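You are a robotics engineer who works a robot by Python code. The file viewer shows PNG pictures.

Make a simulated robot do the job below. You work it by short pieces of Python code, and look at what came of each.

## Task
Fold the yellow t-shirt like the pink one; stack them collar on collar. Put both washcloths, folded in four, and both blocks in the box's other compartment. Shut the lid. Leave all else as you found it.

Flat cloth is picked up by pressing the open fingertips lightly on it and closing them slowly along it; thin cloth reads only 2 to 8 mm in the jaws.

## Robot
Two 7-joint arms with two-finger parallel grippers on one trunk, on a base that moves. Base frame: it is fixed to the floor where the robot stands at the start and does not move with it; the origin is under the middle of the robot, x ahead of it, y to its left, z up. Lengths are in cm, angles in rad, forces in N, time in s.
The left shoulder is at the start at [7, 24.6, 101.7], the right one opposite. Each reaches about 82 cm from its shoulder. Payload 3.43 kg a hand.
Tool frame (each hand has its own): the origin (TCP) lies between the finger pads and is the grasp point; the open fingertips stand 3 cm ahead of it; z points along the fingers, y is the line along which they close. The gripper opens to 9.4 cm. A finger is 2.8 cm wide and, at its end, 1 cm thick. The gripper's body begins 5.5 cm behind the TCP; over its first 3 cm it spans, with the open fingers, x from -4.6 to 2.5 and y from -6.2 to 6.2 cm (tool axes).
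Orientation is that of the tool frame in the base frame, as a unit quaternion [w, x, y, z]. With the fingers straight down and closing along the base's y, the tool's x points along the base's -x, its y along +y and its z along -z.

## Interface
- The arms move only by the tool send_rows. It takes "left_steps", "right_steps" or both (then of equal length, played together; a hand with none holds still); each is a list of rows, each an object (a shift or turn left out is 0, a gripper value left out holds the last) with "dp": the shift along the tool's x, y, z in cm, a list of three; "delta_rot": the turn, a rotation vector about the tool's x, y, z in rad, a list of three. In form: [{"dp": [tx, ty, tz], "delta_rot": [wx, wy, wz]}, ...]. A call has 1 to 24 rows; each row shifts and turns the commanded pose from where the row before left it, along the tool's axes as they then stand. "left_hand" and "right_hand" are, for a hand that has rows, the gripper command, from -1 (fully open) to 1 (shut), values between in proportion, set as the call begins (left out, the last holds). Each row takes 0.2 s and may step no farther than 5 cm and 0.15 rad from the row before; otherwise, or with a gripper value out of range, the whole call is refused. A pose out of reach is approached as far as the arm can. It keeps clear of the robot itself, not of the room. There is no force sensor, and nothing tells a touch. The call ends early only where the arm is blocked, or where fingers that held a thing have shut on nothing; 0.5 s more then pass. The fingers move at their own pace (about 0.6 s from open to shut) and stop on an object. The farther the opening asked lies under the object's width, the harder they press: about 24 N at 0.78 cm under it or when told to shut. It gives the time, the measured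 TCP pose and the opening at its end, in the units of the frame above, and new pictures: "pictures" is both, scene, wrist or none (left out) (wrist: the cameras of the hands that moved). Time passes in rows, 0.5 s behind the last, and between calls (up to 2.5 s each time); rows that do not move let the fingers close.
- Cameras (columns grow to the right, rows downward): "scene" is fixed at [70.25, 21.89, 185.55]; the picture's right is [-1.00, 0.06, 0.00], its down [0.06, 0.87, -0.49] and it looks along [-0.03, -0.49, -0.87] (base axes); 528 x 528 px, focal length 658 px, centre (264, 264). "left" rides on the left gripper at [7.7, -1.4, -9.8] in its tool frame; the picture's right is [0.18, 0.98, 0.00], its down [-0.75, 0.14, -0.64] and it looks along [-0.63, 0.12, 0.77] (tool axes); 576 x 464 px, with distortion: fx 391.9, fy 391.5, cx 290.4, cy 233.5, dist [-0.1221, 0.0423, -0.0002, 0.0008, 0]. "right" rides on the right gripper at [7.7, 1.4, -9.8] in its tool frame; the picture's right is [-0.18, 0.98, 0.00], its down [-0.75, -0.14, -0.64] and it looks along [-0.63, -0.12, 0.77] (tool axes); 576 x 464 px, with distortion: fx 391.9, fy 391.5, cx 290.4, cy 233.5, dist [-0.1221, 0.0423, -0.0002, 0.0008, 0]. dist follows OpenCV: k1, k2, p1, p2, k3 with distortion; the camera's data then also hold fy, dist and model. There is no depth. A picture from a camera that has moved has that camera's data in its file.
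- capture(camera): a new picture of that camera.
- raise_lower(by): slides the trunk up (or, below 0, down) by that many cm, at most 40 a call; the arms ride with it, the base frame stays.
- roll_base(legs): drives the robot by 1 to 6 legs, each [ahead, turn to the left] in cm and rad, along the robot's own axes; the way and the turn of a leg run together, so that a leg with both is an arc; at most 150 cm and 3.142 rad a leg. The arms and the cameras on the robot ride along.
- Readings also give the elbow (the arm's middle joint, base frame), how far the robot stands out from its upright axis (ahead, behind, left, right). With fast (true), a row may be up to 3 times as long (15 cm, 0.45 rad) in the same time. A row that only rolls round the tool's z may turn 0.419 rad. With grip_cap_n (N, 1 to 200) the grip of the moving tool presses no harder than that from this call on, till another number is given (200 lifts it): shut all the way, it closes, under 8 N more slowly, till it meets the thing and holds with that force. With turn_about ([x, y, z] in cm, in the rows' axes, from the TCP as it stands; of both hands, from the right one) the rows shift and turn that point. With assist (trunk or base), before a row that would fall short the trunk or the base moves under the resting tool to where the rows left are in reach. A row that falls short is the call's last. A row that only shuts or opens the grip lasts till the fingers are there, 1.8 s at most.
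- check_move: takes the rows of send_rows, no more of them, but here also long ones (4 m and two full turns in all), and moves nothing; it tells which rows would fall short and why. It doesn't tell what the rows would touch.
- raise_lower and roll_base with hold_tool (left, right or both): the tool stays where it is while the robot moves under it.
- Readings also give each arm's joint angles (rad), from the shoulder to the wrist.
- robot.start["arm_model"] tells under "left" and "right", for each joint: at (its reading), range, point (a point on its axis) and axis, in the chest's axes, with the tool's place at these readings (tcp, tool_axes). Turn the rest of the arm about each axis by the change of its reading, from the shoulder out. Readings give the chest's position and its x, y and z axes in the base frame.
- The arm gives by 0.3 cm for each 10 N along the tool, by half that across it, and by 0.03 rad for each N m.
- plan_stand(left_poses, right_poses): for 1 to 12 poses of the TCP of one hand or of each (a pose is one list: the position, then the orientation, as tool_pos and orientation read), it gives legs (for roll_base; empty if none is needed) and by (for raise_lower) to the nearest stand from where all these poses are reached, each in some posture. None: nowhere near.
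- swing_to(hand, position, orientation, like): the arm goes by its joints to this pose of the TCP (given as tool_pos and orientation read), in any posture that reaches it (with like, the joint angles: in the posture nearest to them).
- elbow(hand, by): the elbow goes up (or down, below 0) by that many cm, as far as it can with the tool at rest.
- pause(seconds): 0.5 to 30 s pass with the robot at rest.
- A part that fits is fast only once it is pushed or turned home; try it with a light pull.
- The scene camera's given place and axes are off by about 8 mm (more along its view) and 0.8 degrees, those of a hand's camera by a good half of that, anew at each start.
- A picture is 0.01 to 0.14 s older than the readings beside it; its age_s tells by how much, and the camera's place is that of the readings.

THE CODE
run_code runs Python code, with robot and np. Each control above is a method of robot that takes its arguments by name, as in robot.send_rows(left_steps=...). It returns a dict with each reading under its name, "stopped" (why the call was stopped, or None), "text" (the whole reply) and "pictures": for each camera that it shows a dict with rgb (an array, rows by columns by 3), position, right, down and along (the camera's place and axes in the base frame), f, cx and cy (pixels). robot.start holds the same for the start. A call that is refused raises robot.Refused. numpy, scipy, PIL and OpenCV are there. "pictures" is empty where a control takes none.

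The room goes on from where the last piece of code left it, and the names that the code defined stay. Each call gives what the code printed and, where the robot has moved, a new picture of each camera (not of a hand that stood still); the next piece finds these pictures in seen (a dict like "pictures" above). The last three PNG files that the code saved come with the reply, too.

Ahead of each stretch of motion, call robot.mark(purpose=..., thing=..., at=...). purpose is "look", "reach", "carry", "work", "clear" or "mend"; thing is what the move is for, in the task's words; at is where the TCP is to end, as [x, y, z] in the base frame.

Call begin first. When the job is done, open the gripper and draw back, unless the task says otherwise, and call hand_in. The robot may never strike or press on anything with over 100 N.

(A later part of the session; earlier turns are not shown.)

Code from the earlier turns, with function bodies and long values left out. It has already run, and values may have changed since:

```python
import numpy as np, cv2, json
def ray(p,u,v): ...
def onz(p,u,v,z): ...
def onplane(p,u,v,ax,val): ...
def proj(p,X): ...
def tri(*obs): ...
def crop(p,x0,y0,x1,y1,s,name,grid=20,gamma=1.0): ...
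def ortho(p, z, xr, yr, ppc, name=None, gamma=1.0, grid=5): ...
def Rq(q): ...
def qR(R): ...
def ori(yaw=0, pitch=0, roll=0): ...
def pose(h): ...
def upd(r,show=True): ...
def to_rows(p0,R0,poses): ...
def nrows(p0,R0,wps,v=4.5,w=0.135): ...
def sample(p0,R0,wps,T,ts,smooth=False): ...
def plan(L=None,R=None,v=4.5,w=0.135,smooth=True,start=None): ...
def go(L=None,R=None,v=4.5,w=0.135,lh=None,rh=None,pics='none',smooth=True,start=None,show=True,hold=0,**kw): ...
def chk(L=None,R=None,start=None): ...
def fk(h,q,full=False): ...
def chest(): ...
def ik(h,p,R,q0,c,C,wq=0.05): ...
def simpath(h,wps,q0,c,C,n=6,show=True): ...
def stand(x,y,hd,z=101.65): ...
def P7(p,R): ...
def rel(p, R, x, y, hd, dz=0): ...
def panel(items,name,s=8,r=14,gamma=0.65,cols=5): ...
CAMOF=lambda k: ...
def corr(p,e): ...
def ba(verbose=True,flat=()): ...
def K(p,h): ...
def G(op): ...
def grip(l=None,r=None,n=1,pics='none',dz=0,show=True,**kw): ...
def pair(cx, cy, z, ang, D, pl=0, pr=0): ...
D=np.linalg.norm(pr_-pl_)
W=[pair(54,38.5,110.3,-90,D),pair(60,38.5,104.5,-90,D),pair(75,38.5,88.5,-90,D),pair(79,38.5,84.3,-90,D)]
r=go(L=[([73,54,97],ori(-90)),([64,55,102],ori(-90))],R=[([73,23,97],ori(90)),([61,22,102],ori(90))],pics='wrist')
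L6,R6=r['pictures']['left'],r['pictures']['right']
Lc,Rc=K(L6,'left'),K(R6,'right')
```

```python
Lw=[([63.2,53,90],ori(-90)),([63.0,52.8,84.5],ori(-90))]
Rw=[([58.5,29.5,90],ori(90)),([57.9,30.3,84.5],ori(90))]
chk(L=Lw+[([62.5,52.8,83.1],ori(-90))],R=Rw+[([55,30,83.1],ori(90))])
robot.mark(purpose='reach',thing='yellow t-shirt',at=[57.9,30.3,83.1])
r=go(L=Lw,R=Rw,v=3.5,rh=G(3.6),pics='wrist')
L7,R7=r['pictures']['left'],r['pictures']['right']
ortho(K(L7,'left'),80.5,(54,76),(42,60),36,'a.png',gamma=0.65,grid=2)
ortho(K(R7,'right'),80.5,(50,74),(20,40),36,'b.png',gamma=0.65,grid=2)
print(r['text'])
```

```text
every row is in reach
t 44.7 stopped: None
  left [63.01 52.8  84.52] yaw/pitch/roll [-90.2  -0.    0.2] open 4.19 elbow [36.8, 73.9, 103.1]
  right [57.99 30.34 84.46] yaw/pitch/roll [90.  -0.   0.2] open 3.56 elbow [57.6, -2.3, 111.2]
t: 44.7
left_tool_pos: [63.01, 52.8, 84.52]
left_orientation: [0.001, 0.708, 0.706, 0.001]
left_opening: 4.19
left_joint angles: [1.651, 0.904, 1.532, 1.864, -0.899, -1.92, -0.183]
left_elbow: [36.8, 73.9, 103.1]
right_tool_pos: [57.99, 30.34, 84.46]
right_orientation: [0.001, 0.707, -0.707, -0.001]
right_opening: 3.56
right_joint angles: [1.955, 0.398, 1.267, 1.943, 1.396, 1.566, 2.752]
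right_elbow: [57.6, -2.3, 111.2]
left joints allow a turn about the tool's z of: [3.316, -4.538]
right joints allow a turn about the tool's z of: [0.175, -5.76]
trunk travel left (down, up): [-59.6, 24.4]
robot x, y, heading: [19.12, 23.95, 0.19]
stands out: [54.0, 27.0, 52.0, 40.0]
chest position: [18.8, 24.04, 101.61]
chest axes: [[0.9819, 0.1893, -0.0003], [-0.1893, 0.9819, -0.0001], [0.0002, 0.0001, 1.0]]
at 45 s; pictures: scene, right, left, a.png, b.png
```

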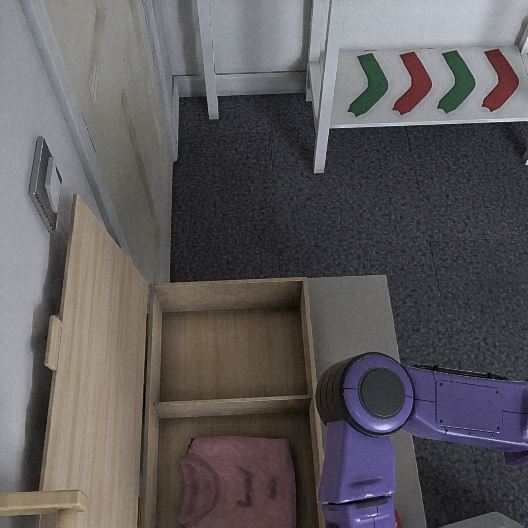

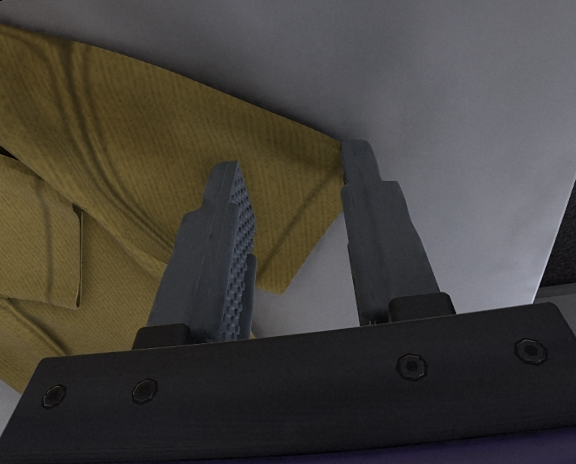

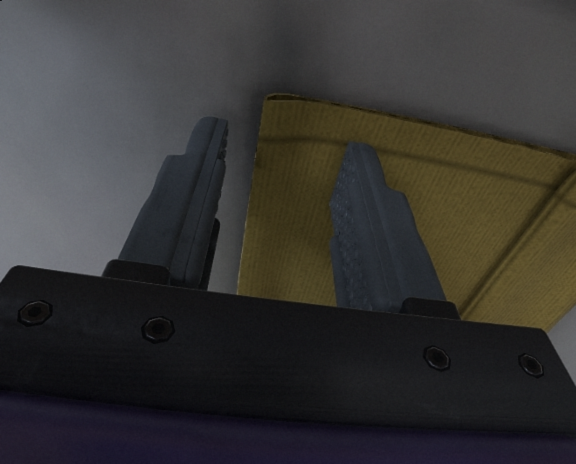

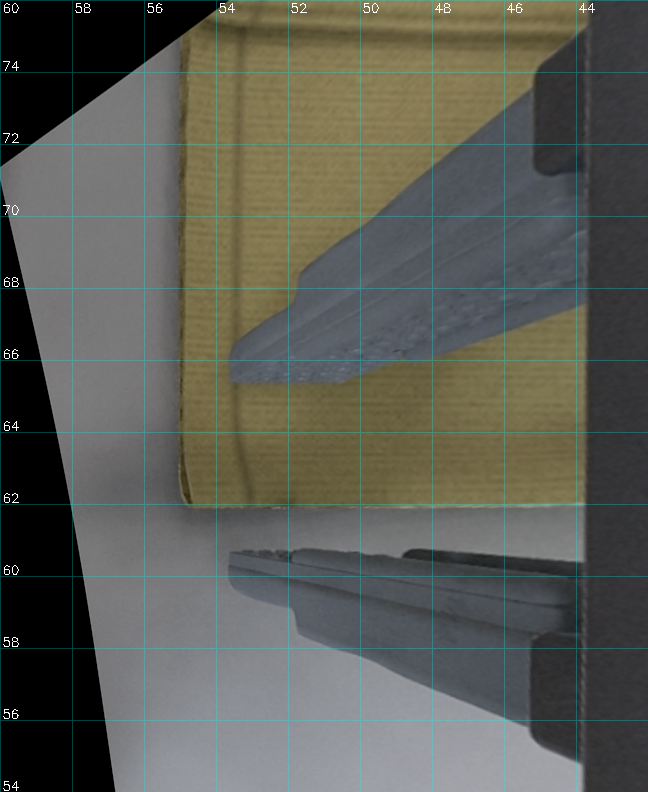

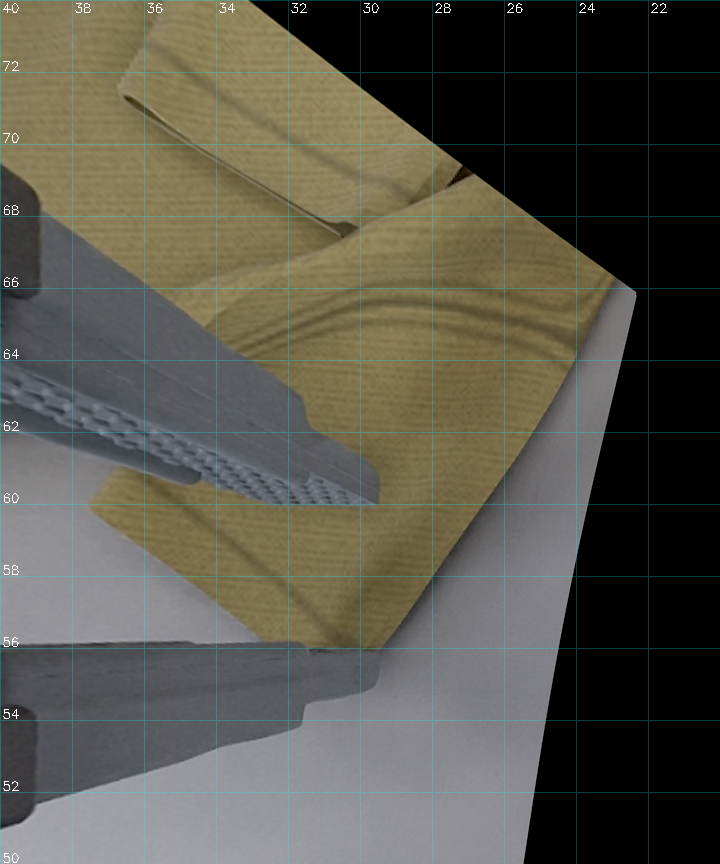

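```python
def pinch(l=None,r=None,steps=(2.6,1.4),pics='wrist'):
    for o in steps:
        grip(G(o) if l else None,G(o) if r else None,show=False)
    return grip(1 if l else None,1 if r else None,n=2,pics=pics)
robot.mark(purpose='work',thing='yellow t-shirt',at=[57.8,30.5,83.05])
r=go(L=[([63.2,52.8,83.05],ori(-90))],R=[([57.8,30.5,83.05],ori(90))],v=0.7)
r=pinch(True,True)
crop(r['pictures']['left'],100,60,460,260,3,'a.png',gamma=0.6)
crop(r['pictures']['right'],100,60,460,260,3,'b.png',gamma=0.6)
```

```text
t 45.9 stopped: None
  left [63.21 52.75 83.24] yaw/pitch/roll [-89.6   0.    0.3] open 4.15 elbow [37.0, 73.8, 102.6]
  right [57.79 30.45 83.22] yaw/pitch/roll [90.2  0.2 -0. ] open 3.56 elbow [57.8, -2.1, 110.6]
t 53.5 stopped: None
  left [63.19 52.7  83.25] yaw/pitch/roll [-89.8  -0.1   0.1] open 0.4 elbow [37.1, 73.8, 102.7]
  right [57.77 30.49 83.23] yaw/pitch/roll [89.8  0.1 -0.1] open 0.22 elbow [57.8, -2.0, 110.6]
at 54 s; pictures: scene, right, left, a.png, b.png
```

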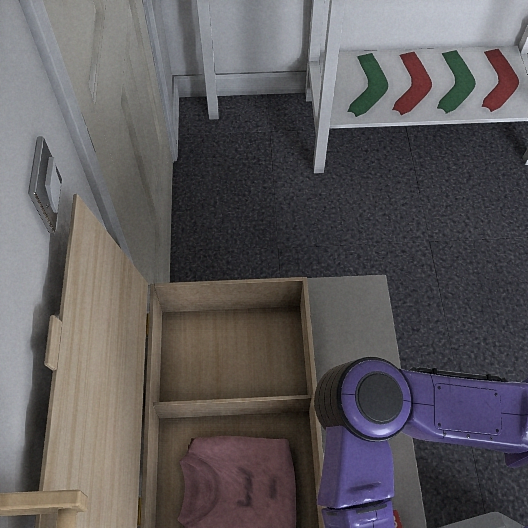

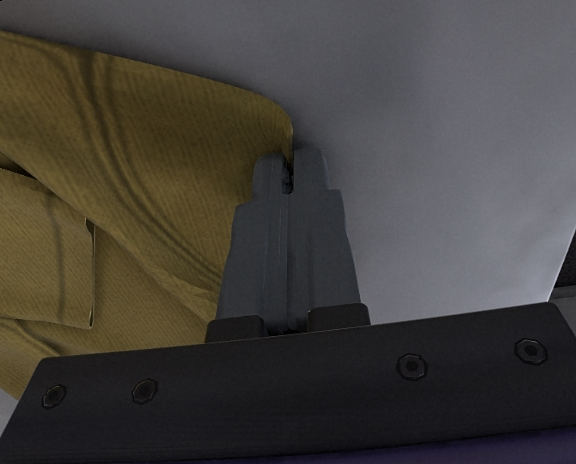

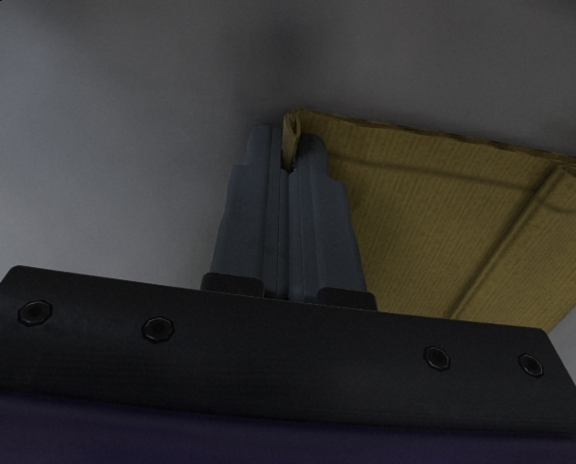

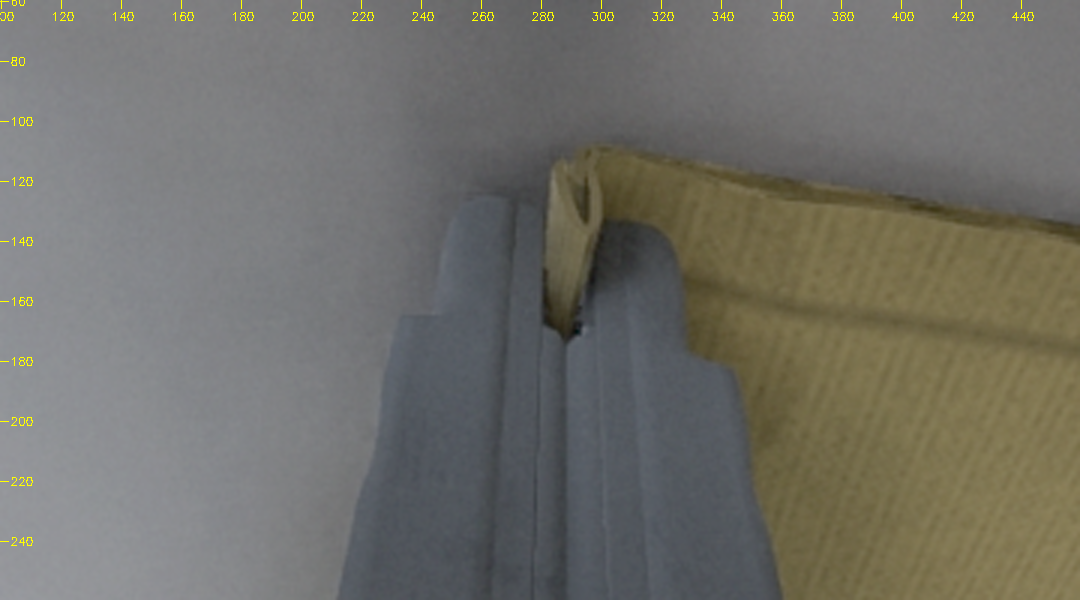

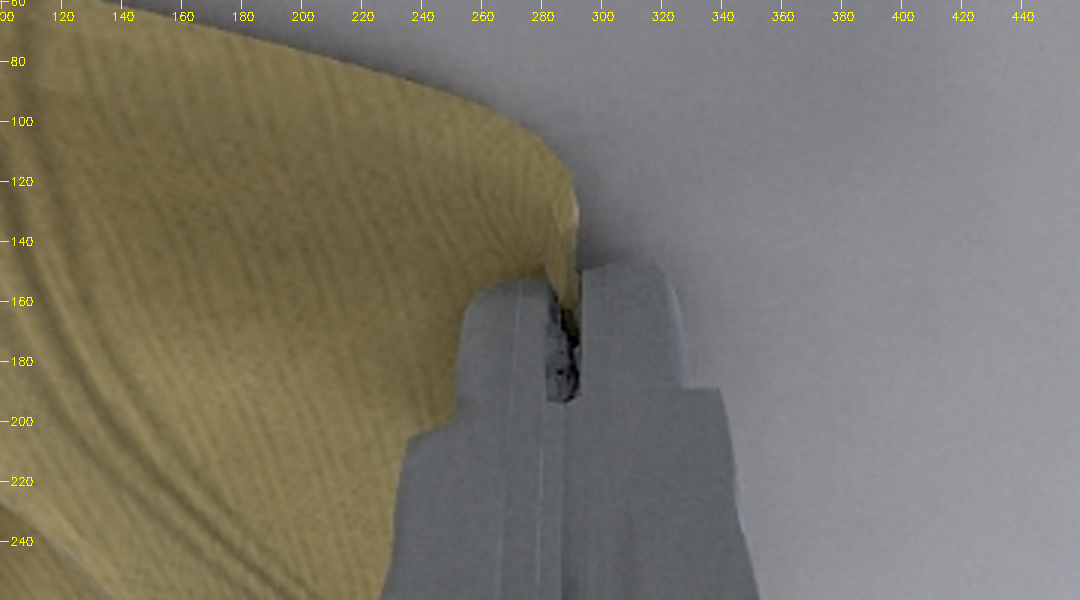

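```python
robot.mark(purpose='work',thing='yellow t-shirt',at=[55,29.9,85])
r=go(L=[([62.9,52.9,84.2],ori(-90))],R=[([55.0,29.9,85.0],ori(90))],v=0.9,pics='wrist')
ortho(K(r['pictures']['left'],'left'),80.5,(54,78),(42,60),30,'a.png',gamma=0.65,grid=2)
ortho(K(r['pictures']['right'],'right'),80.5,(50,74),(20,40),30,'b.png',gamma=0.65,grid=2)
```

```text
t 54.9 stopped: None
  left [62.98 52.96 84.03] yaw/pitch/roll [-89.7  -0.1  -0.2] open 0.37 elbow [36.8, 73.91, 103.1]
  right [55.03 29.86 84.8 ] yaw/pitch/roll [89.8  0.  -0.2] open 0.22 elbow [57.4, -2.7, 111.6]
at 55 s; pictures: scene, right, left, a.png, b.png
```

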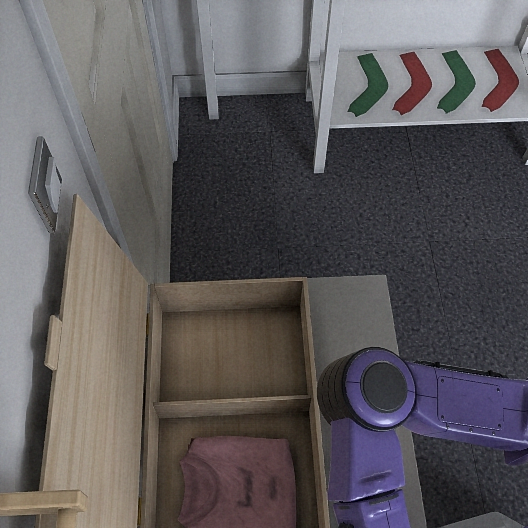

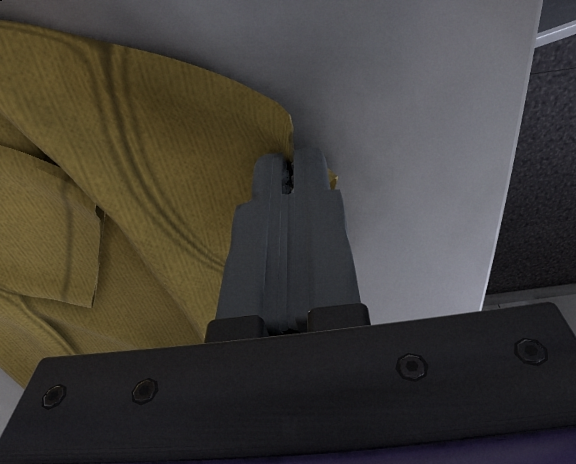

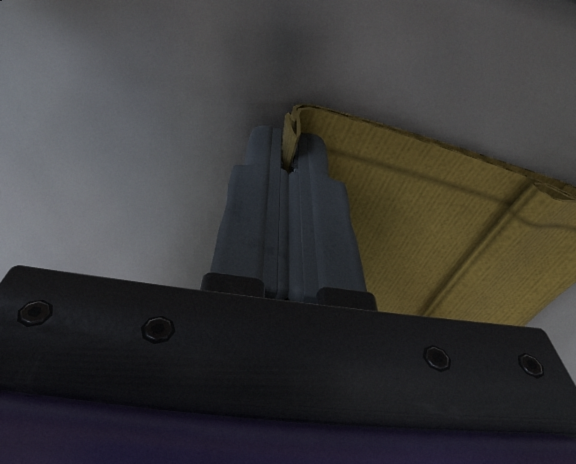

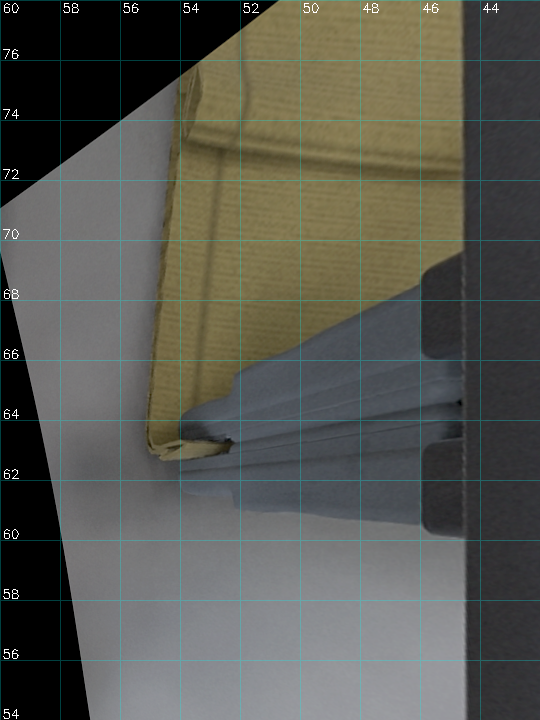

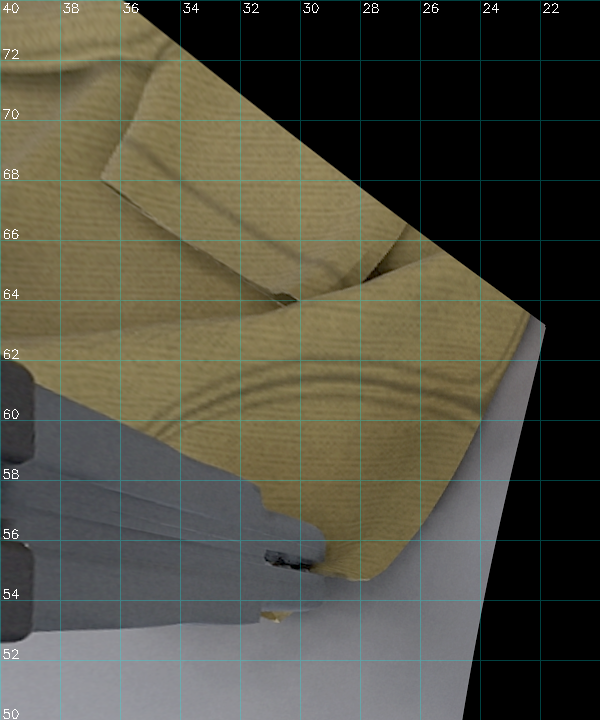

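```python
def tip(p,R): return (np.array(p,float)-R.apply([0,0,3.0]),R)
def tippos(h):
    p,R=pose(h);return p+R.apply([0,0,3.0])
u=np.array([0.995,-0.096,0]);up=np.array([0,0,1.])
cl=np.array([72.8,52.0,80.3]);cr=np.array([70.55,28.5,80.3])
Lw=[tip(cl+s*u+h*up,ori(-93,0,-ro)) for s,h,ro in[(-8,4,0),(-5,6.2,3),(-3.8,6.8,8)]]
Rw=[tip(cr+s*u+h*up,ori(87,0,ro)) for s,h,ro in[(-13,8,0),(-7,13.3,3),(-3.8,14.8,8)]]
Lw2=[tip(cl+s*u+h*up,ori(-95,0,-ro)) for s,h,ro in[(-5,4,25),(-5.2,1.7,45)]]
Rw2=[tip(cr+s*u+h*up,ori(85,0,ro)) for s,h,ro in[(-2.8,8.5,20),(1.4,2.2,35)]]
chk(L=Lw+Lw2,R=Rw+Rw2)
robot.mark(purpose='work',thing='yellow t-shirt',at=list(Rw2[-1][0]))
r=go(L=Lw,R=Rw,v=2.2,pics='wrist')
crop(r['pictures']['left'],140,0,576,320,2,'a.png',gamma=0.6)
crop(r['pictures']['right'],0,0,436,320,2,'b.png',gamma=0.6)
```

```text
every row is in reach
t 57.2 stopped: None
  left [69.35 52.36 90.11] yaw/pitch/roll [-93.2   0.5  -8. ] open 0.37 elbow [42.6, 68.4, 106.5]
  right [67.16 28.84 98.09] yaw/pitch/roll [87.3  0.2  7.9] open 0.22 elbow [55.7, -1.8, 115.7]
at 58 s; pictures: scene, right, left, a.png, b.png
```

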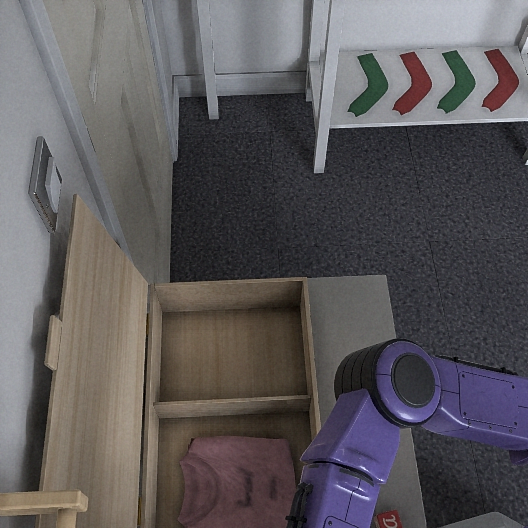

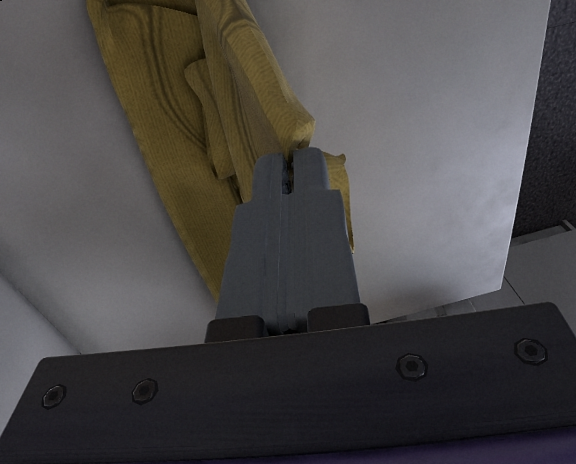

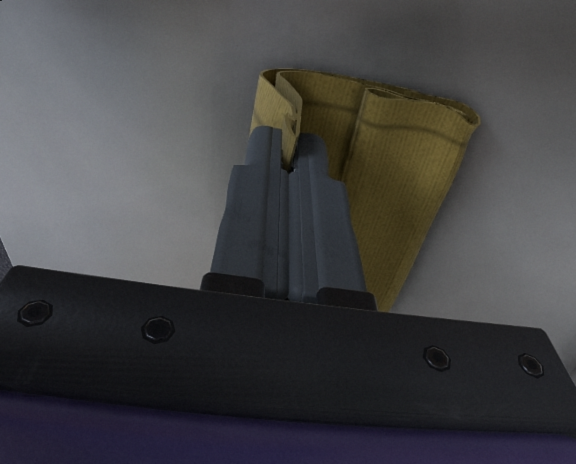

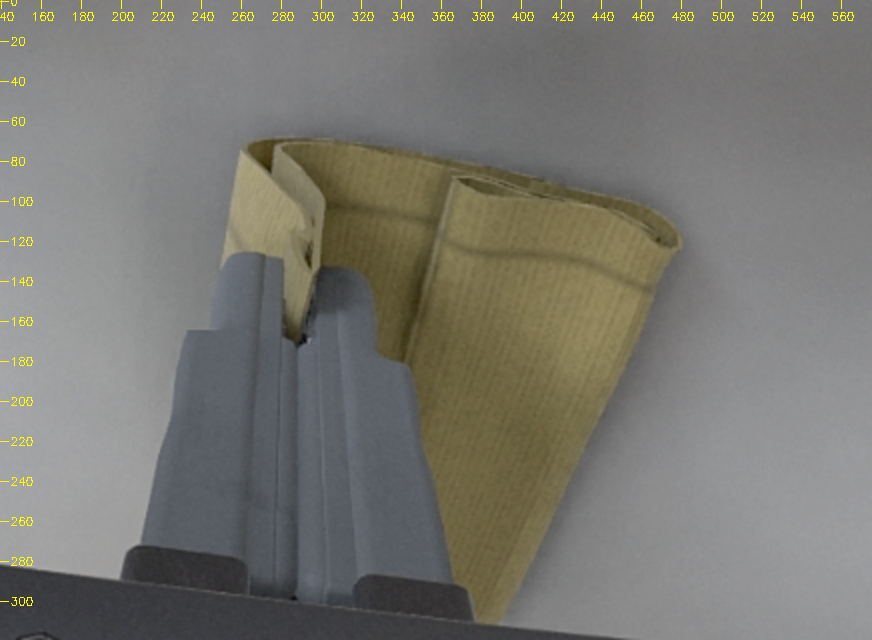

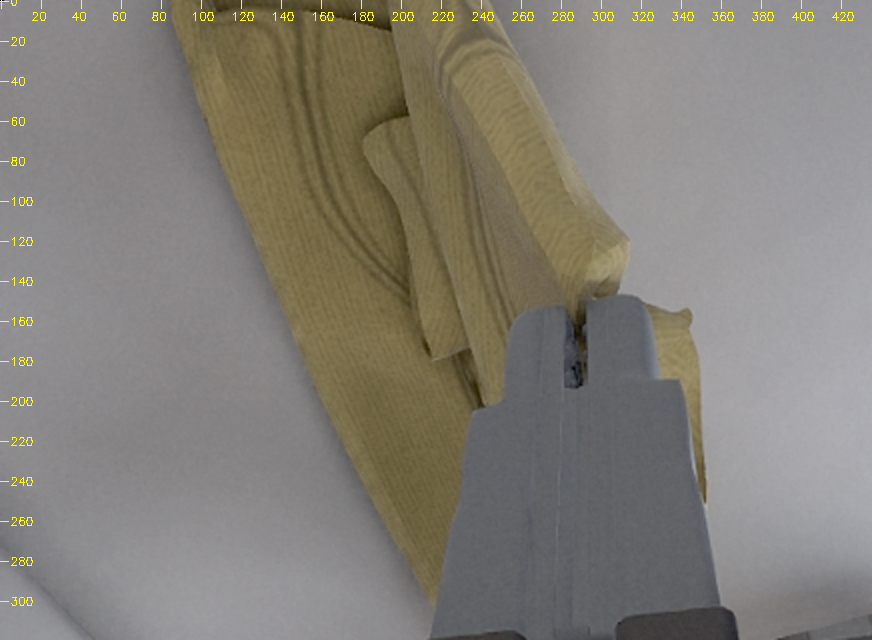

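```python
L8,R8=r['pictures']['left'],r['pictures']['right']
Lc,Rc=K(L8,'left'),K(R8,'right')
for uv in[(480,122),(450,190),(420,250),(392,308)]: print('L far fold',onz(Lc,*uv,80.7).round(1))
print('flap edge',onz(Lc,366,89,81.1).round(1),onz(Lc,343,180,81.1).round(1))
for uv in[(86,5),(108,75),(140,155),(180,235),(215,300)]: print('R far fold',onz(Rc,*uv,80.7).round(1))
ortho(Rc,81,(58,84),(18,50),30,'a.png',gamma=0.55,grid=2)
crop(R8,80,0,330,220,4,'b.png',gamma=0.5)
```

```text
L far fold [77.8 53.  80.7]
L far fold [77.9 48.9 80.7]
L far fold [77.8 44.2 80.7]
L far fold [77.7 38.4 80.7]
flap edge [71.8 53.7 81.1] [71.8 48.4 81.1]
R far fold [75.7 21.8 80.7]
R far fold [76.5 26.  80.7]
R far fold [77.1 32.  80.7]
R far fold [77.3 39.9 80.7]
R far fold [77.5 48.8 80.7]
at 58 s; pictures: a.png, b.png
```

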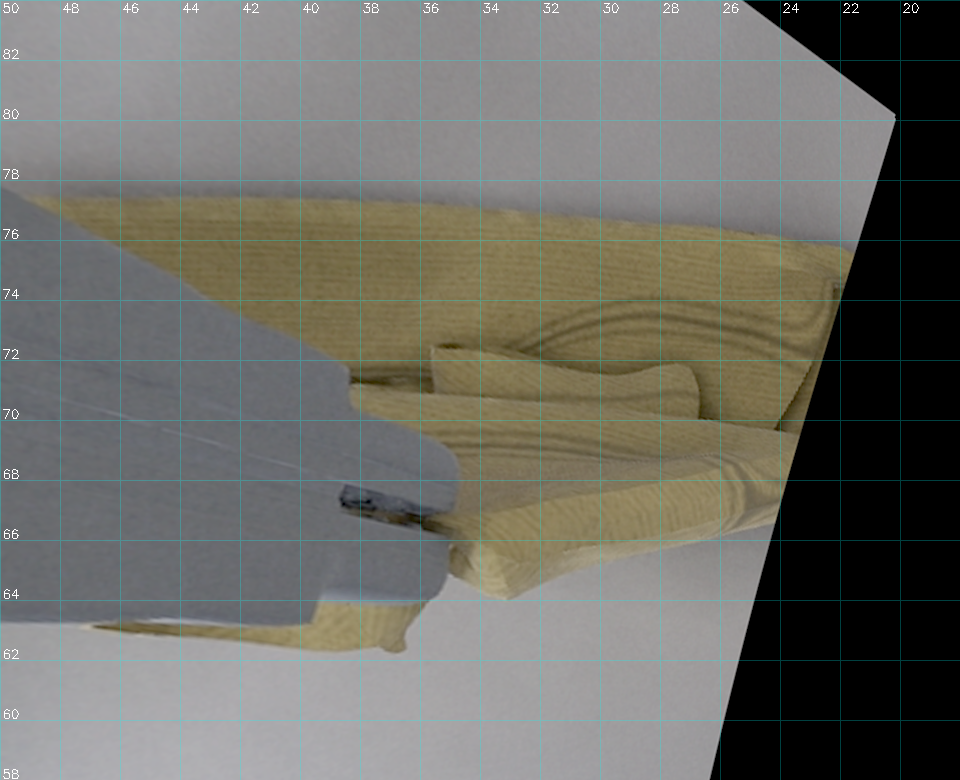

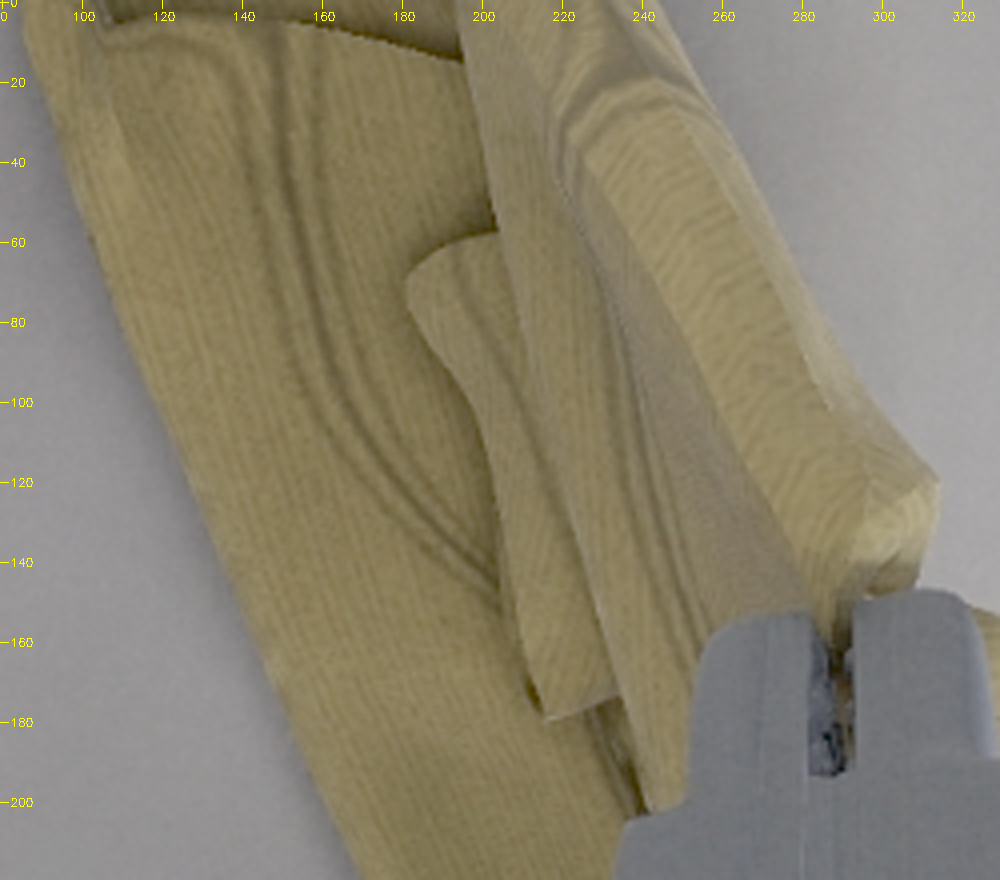

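```python
u=np.array([0.997,-0.07,0]);cl=np.array([71.4,52.2,80.3]);cr=np.array([69.5,28.4,80.3])
Lw=[tip(cl+s*u+h*up,ori(-94,0,-ro)) for s,h,ro in[(-5.5,5.2,5),(-8,2.8,0)]]
Rw=[tip(cr+s*u+h*up,ori(86,0,ro)) for s,h,ro in[(-7.5,12.3,4),(-12,8,0)]]
robot.mark(purpose='work',thing='yellow t-shirt',at=list(Rw[-1][0]))
r=go(L=Lw,R=Rw,v=2.0,pics='wrist')
L9,R9=r['pictures']['left'],r['pictures']['right']
crop(L9,140,0,576,320,2,'a.png',gamma=0.6)
crop(R9,0,0,400,320,3,'b.png',gamma=0.55)
```

```text
t 59.3 stopped: None
  left [63.48 52.74 86.12] yaw/pitch/roll [-93.9  -0.1   0.1] open 0.37 elbow [37.2, 73.6, 103.8]
  right [57.52 29.27 91.38] yaw/pitch/roll [85.9 -0.3  0.3] open 0.22 elbow [56.0, -4.0, 114.4]
at 60 s; pictures: scene, right, left, a.png, b.png
```

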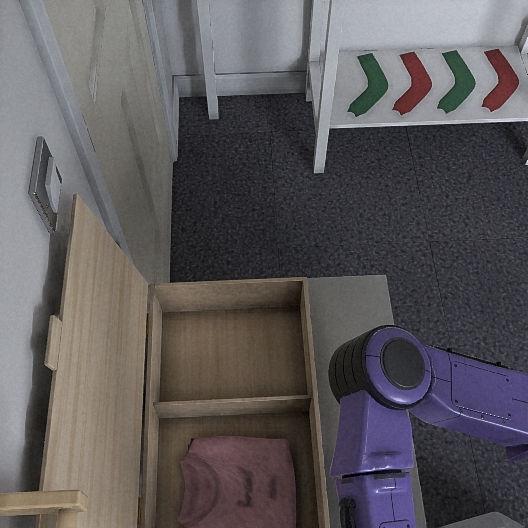

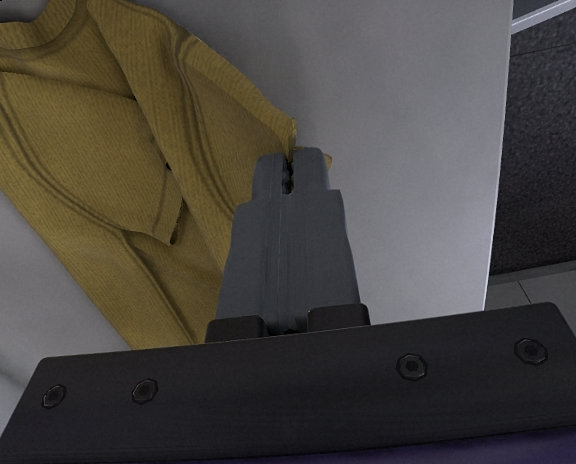

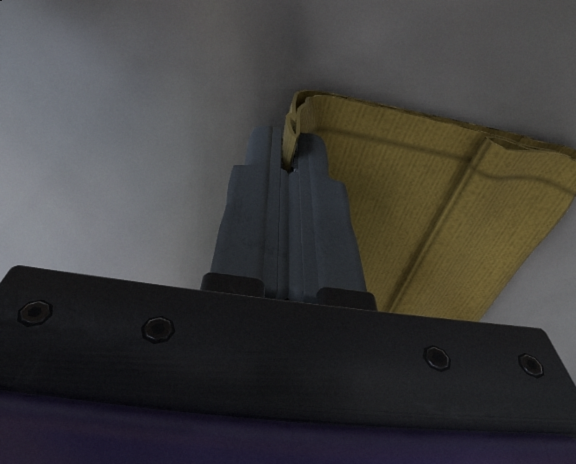

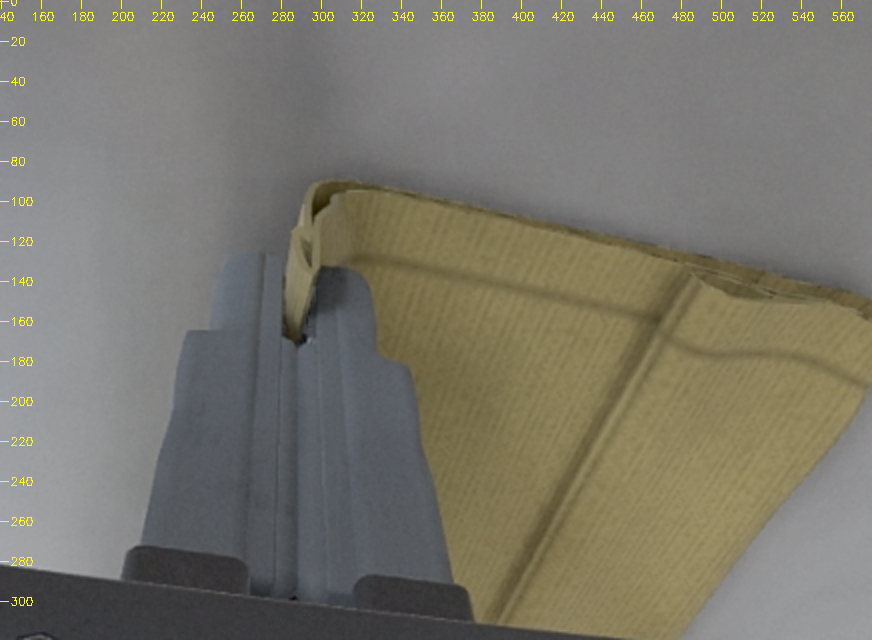

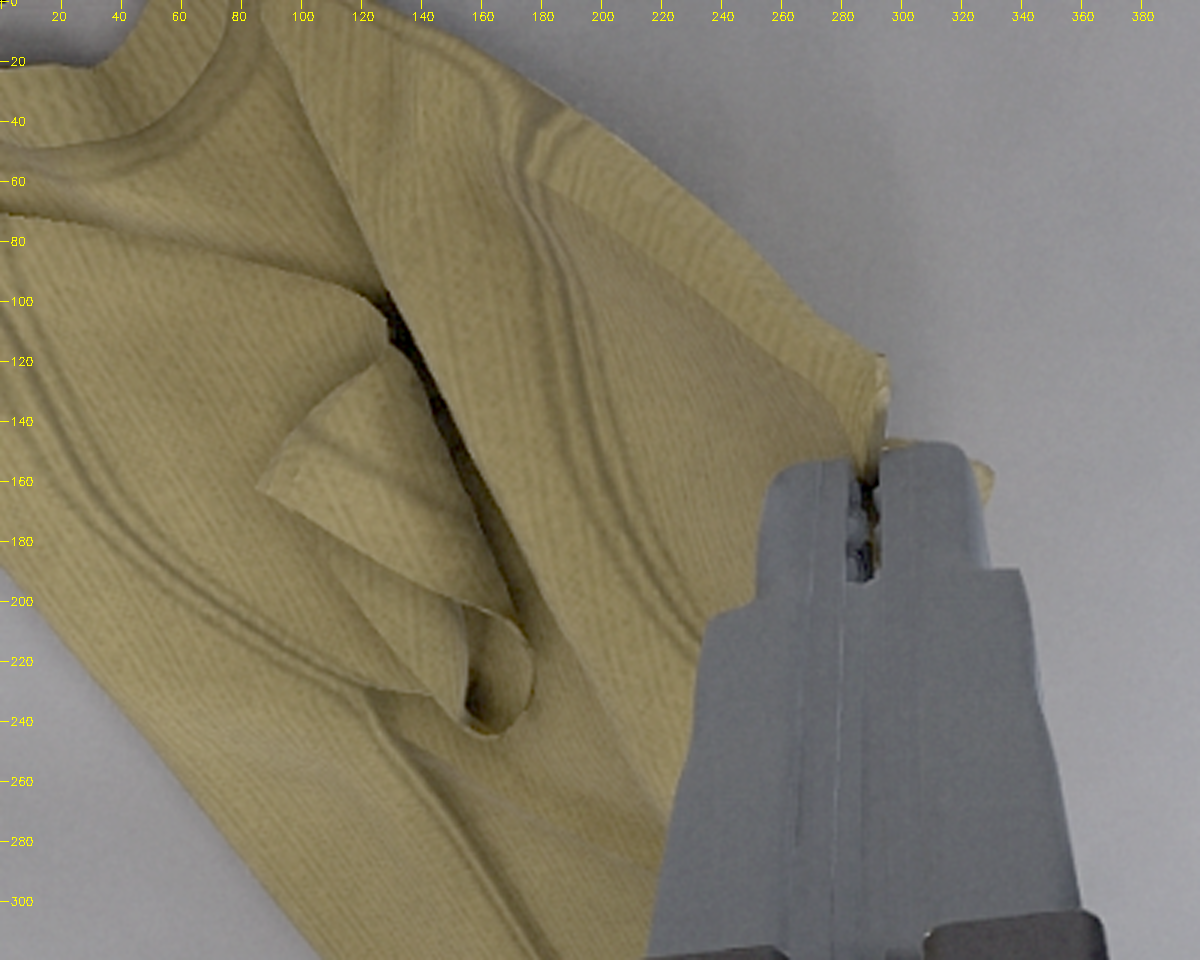

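```python
Lc,Rc=K(L9,'left'),K(R9,'right')
ortho(Rc,81,(52,82),(18,50),30,'a.png',gamma=0.55,grid=2)
ortho(Lc,80.7,(58,82),(36,58),30,'b.png',gamma=0.55,grid=2)
R8c=K(R8,'right')
print('seam pt on shoulder',tri((Rc,188,37),(R8c,255,25)))
```

```text
seam pt on shoulder (array([66.09, 27.72, 65.04]), [0.94, 0.94])
at 60 s; pictures: a.png, b.png
```

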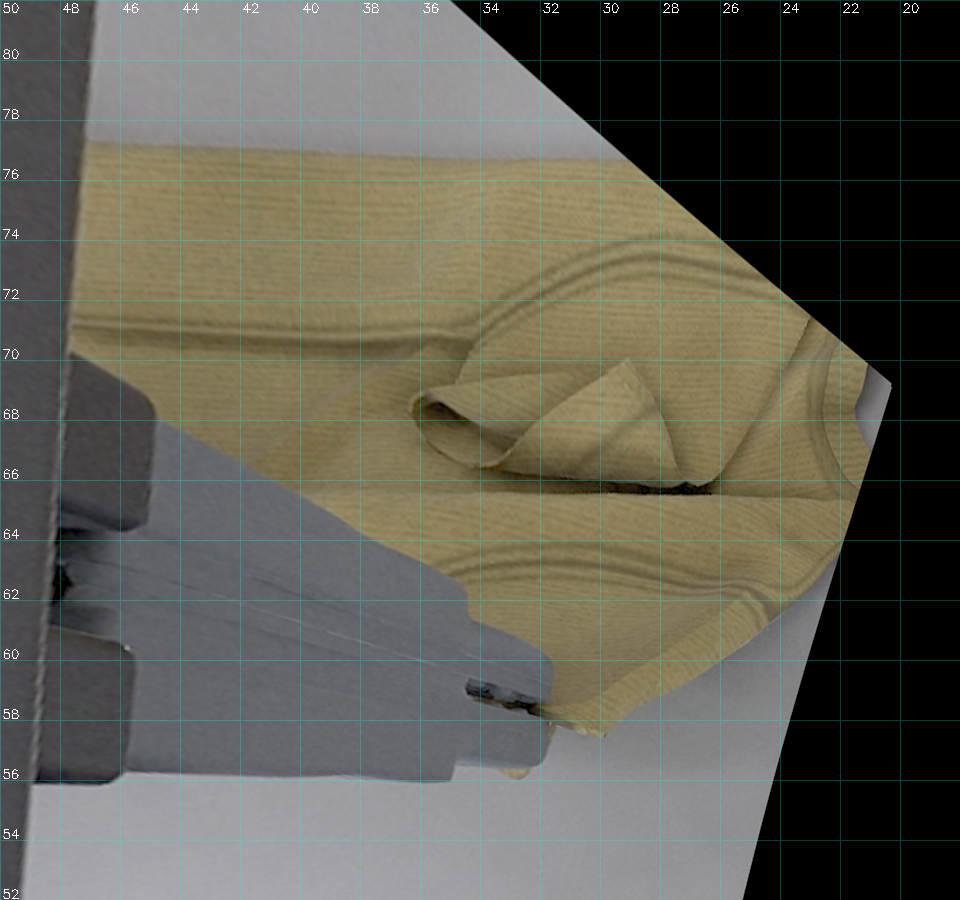

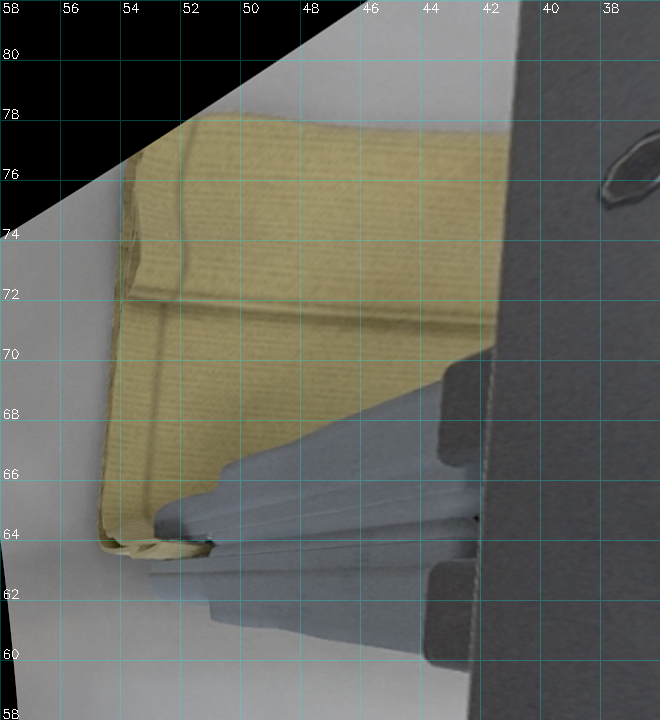

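```python
Lw=[tip(cl+s*u+h*up,ori(-94,0,-ro)) for s,h,ro in[(-7,3.0,12),(-5.9,2.7,30),(-5.1,1.8,45)]]
Rw=[tip(cr+s*u+h*up,ori(86,0,ro)) for s,h,ro in[(-7,9.0,8),(-2.3,7.2,22),(0.9,2.8,35)]]
robot.mark(purpose='work',thing='yellow t-shirt',at=list(Rw[-1][0]))
r=go(L=Lw,R=Rw,v=1.8,pics='wrist')
L10,R10=r['pictures']['left'],r['pictures']['right']
Lc,Rc=K(L10,'left'),K(R10,'right')
ortho(Rc,81,(54,82),(18,50),30,'a.png',gamma=0.55,grid=2)
ortho(Lc,80.7,(56,82),(36,58),30,'b.png',gamma=0.55,grid=2)
```

```text
t 62.6 stopped: None
  left [68.42 52.45 84.19] yaw/pitch/roll [-94.3  -0.2 -44.9] open 0.37 elbow [49.3, 55.4, 105.1]
  right [72.09 28.24 85.55] yaw/pitch/roll [86.1  0.1 34.5] open 0.22 elbow [58.9, 4.5, 106.3]
at 63 s; pictures: scene, right, left, a.png, b.png
```

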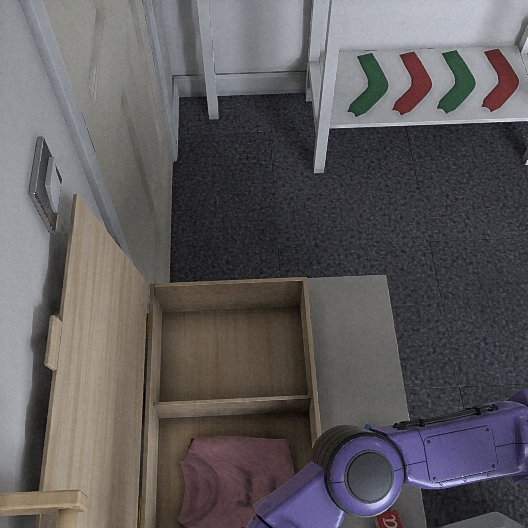

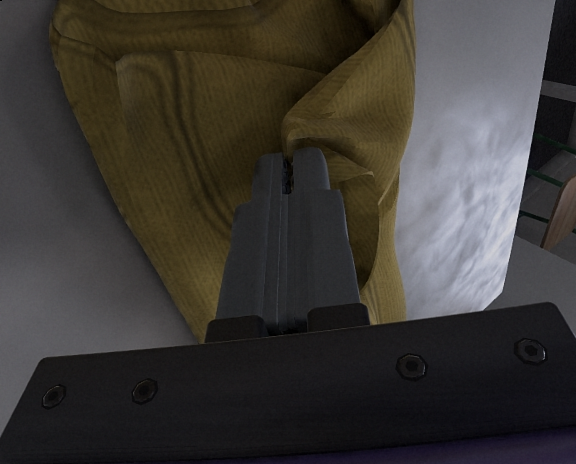

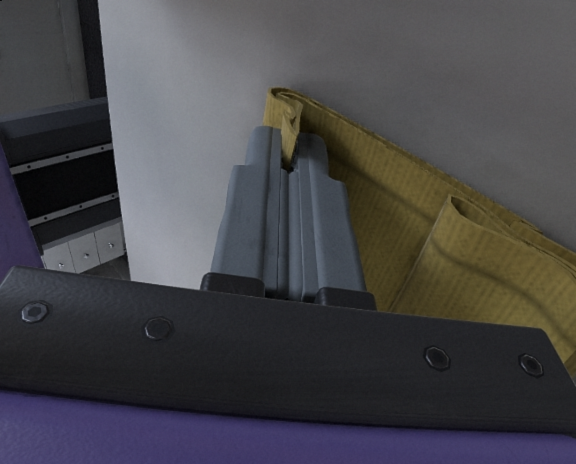

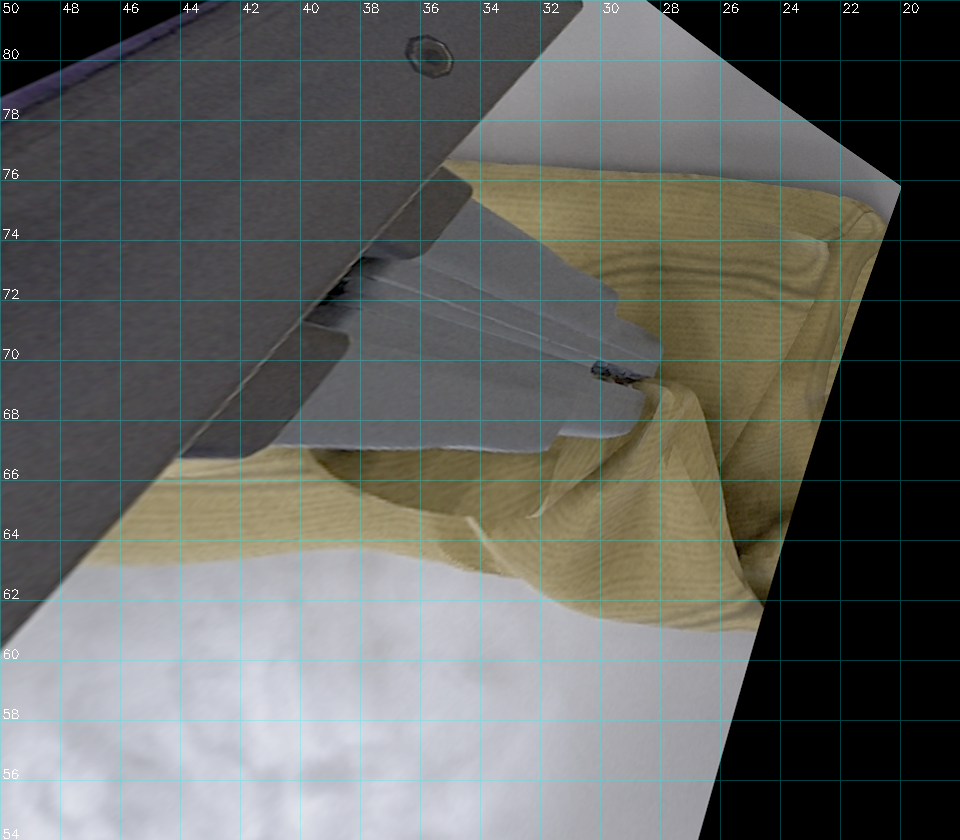

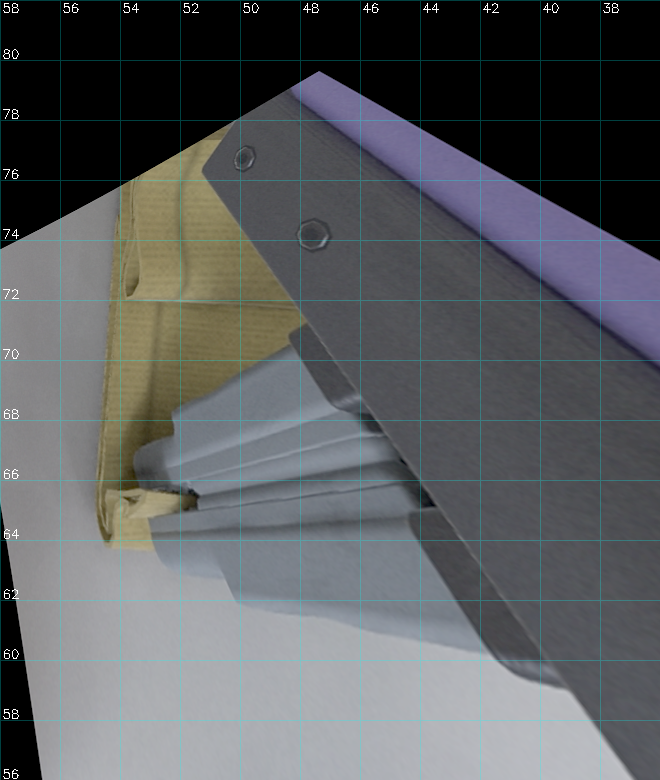

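```python
Lw=[tip(cl+s*u+h*up,ori(-94,0,-ro)) for s,h,ro in[(-5.5,1.7,50)]]
Rw=[tip(cr+s*u+h*up,ori(86,0,ro)) for s,h,ro in[(-0.9,2.5,42)]]
robot.mark(purpose='work',thing='yellow t-shirt',at=list(Rw[-1][0]))
r=go(L=Lw,R=Rw,v=0.8,show=False)
robot.mark(purpose='clear',thing='yellow t-shirt',at=[74,27,90])
Lw=[tip(cl+s*u+h*up,ori(-94,0,-ro)) for s,h,ro in[(-5.3,1.9,50),(-2.5,2.6,48),(0,5.5,35)]]
Rw=[tip(cr+s*u+h*up,ori(86,0,ro)) for s,h,ro in[(-0.6,2.8,42),(2,3.6,40),(3.5,6.5,28)]]
r=go(L=Lw,R=Rw,v=[0.2,1.2,2.5],lh=G(2.2),rh=G(2.4))
robot.mark(purpose='reach',thing='yellow t-shirt',at=[70,54,100])
r=go(L=[([70,55,101],ori(-90))],R=[([68,18,103],ori(90))],lh=G(7),rh=G(7),pics='wrist')
L11,R11=r['pictures']['left'],r['pictures']['right']
ortho(K(R11,'right'),81,(54,84),(14,58),24,'a.png',gamma=0.55,grid=2)
ortho(K(L11,'left'),81,(54,84),(14,58),24,'b.png',gamma=0.55,grid=2)
```

```text
t 65.0 stopped: None
  left [68.27 52.41 84.09] yaw/pitch/roll [-93.9  -0.  -48.1] open 2.17 elbow [49.9, 49.9, 105.2]
  right [71.84 28.24 85.61] yaw/pitch/roll [86.1  0.  41.2] open 2.42 elbow [58.7, 6.3, 105.2]
t 67.2 stopped: None
  left [ 70.02  54.98 100.96] yaw/pitch/roll [-90.3  -0.    0.2] open 6.94 elbow [37.5, 48.1, 125.6]
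  right [ 67.91  17.98 102.92] yaw/pitch/roll [89.6  0.1 -0.2] open 6.97 elbow [51.3, -11.0, 117.7]
at 67 s; pictures: scene, right, left, a.png, b.png
```

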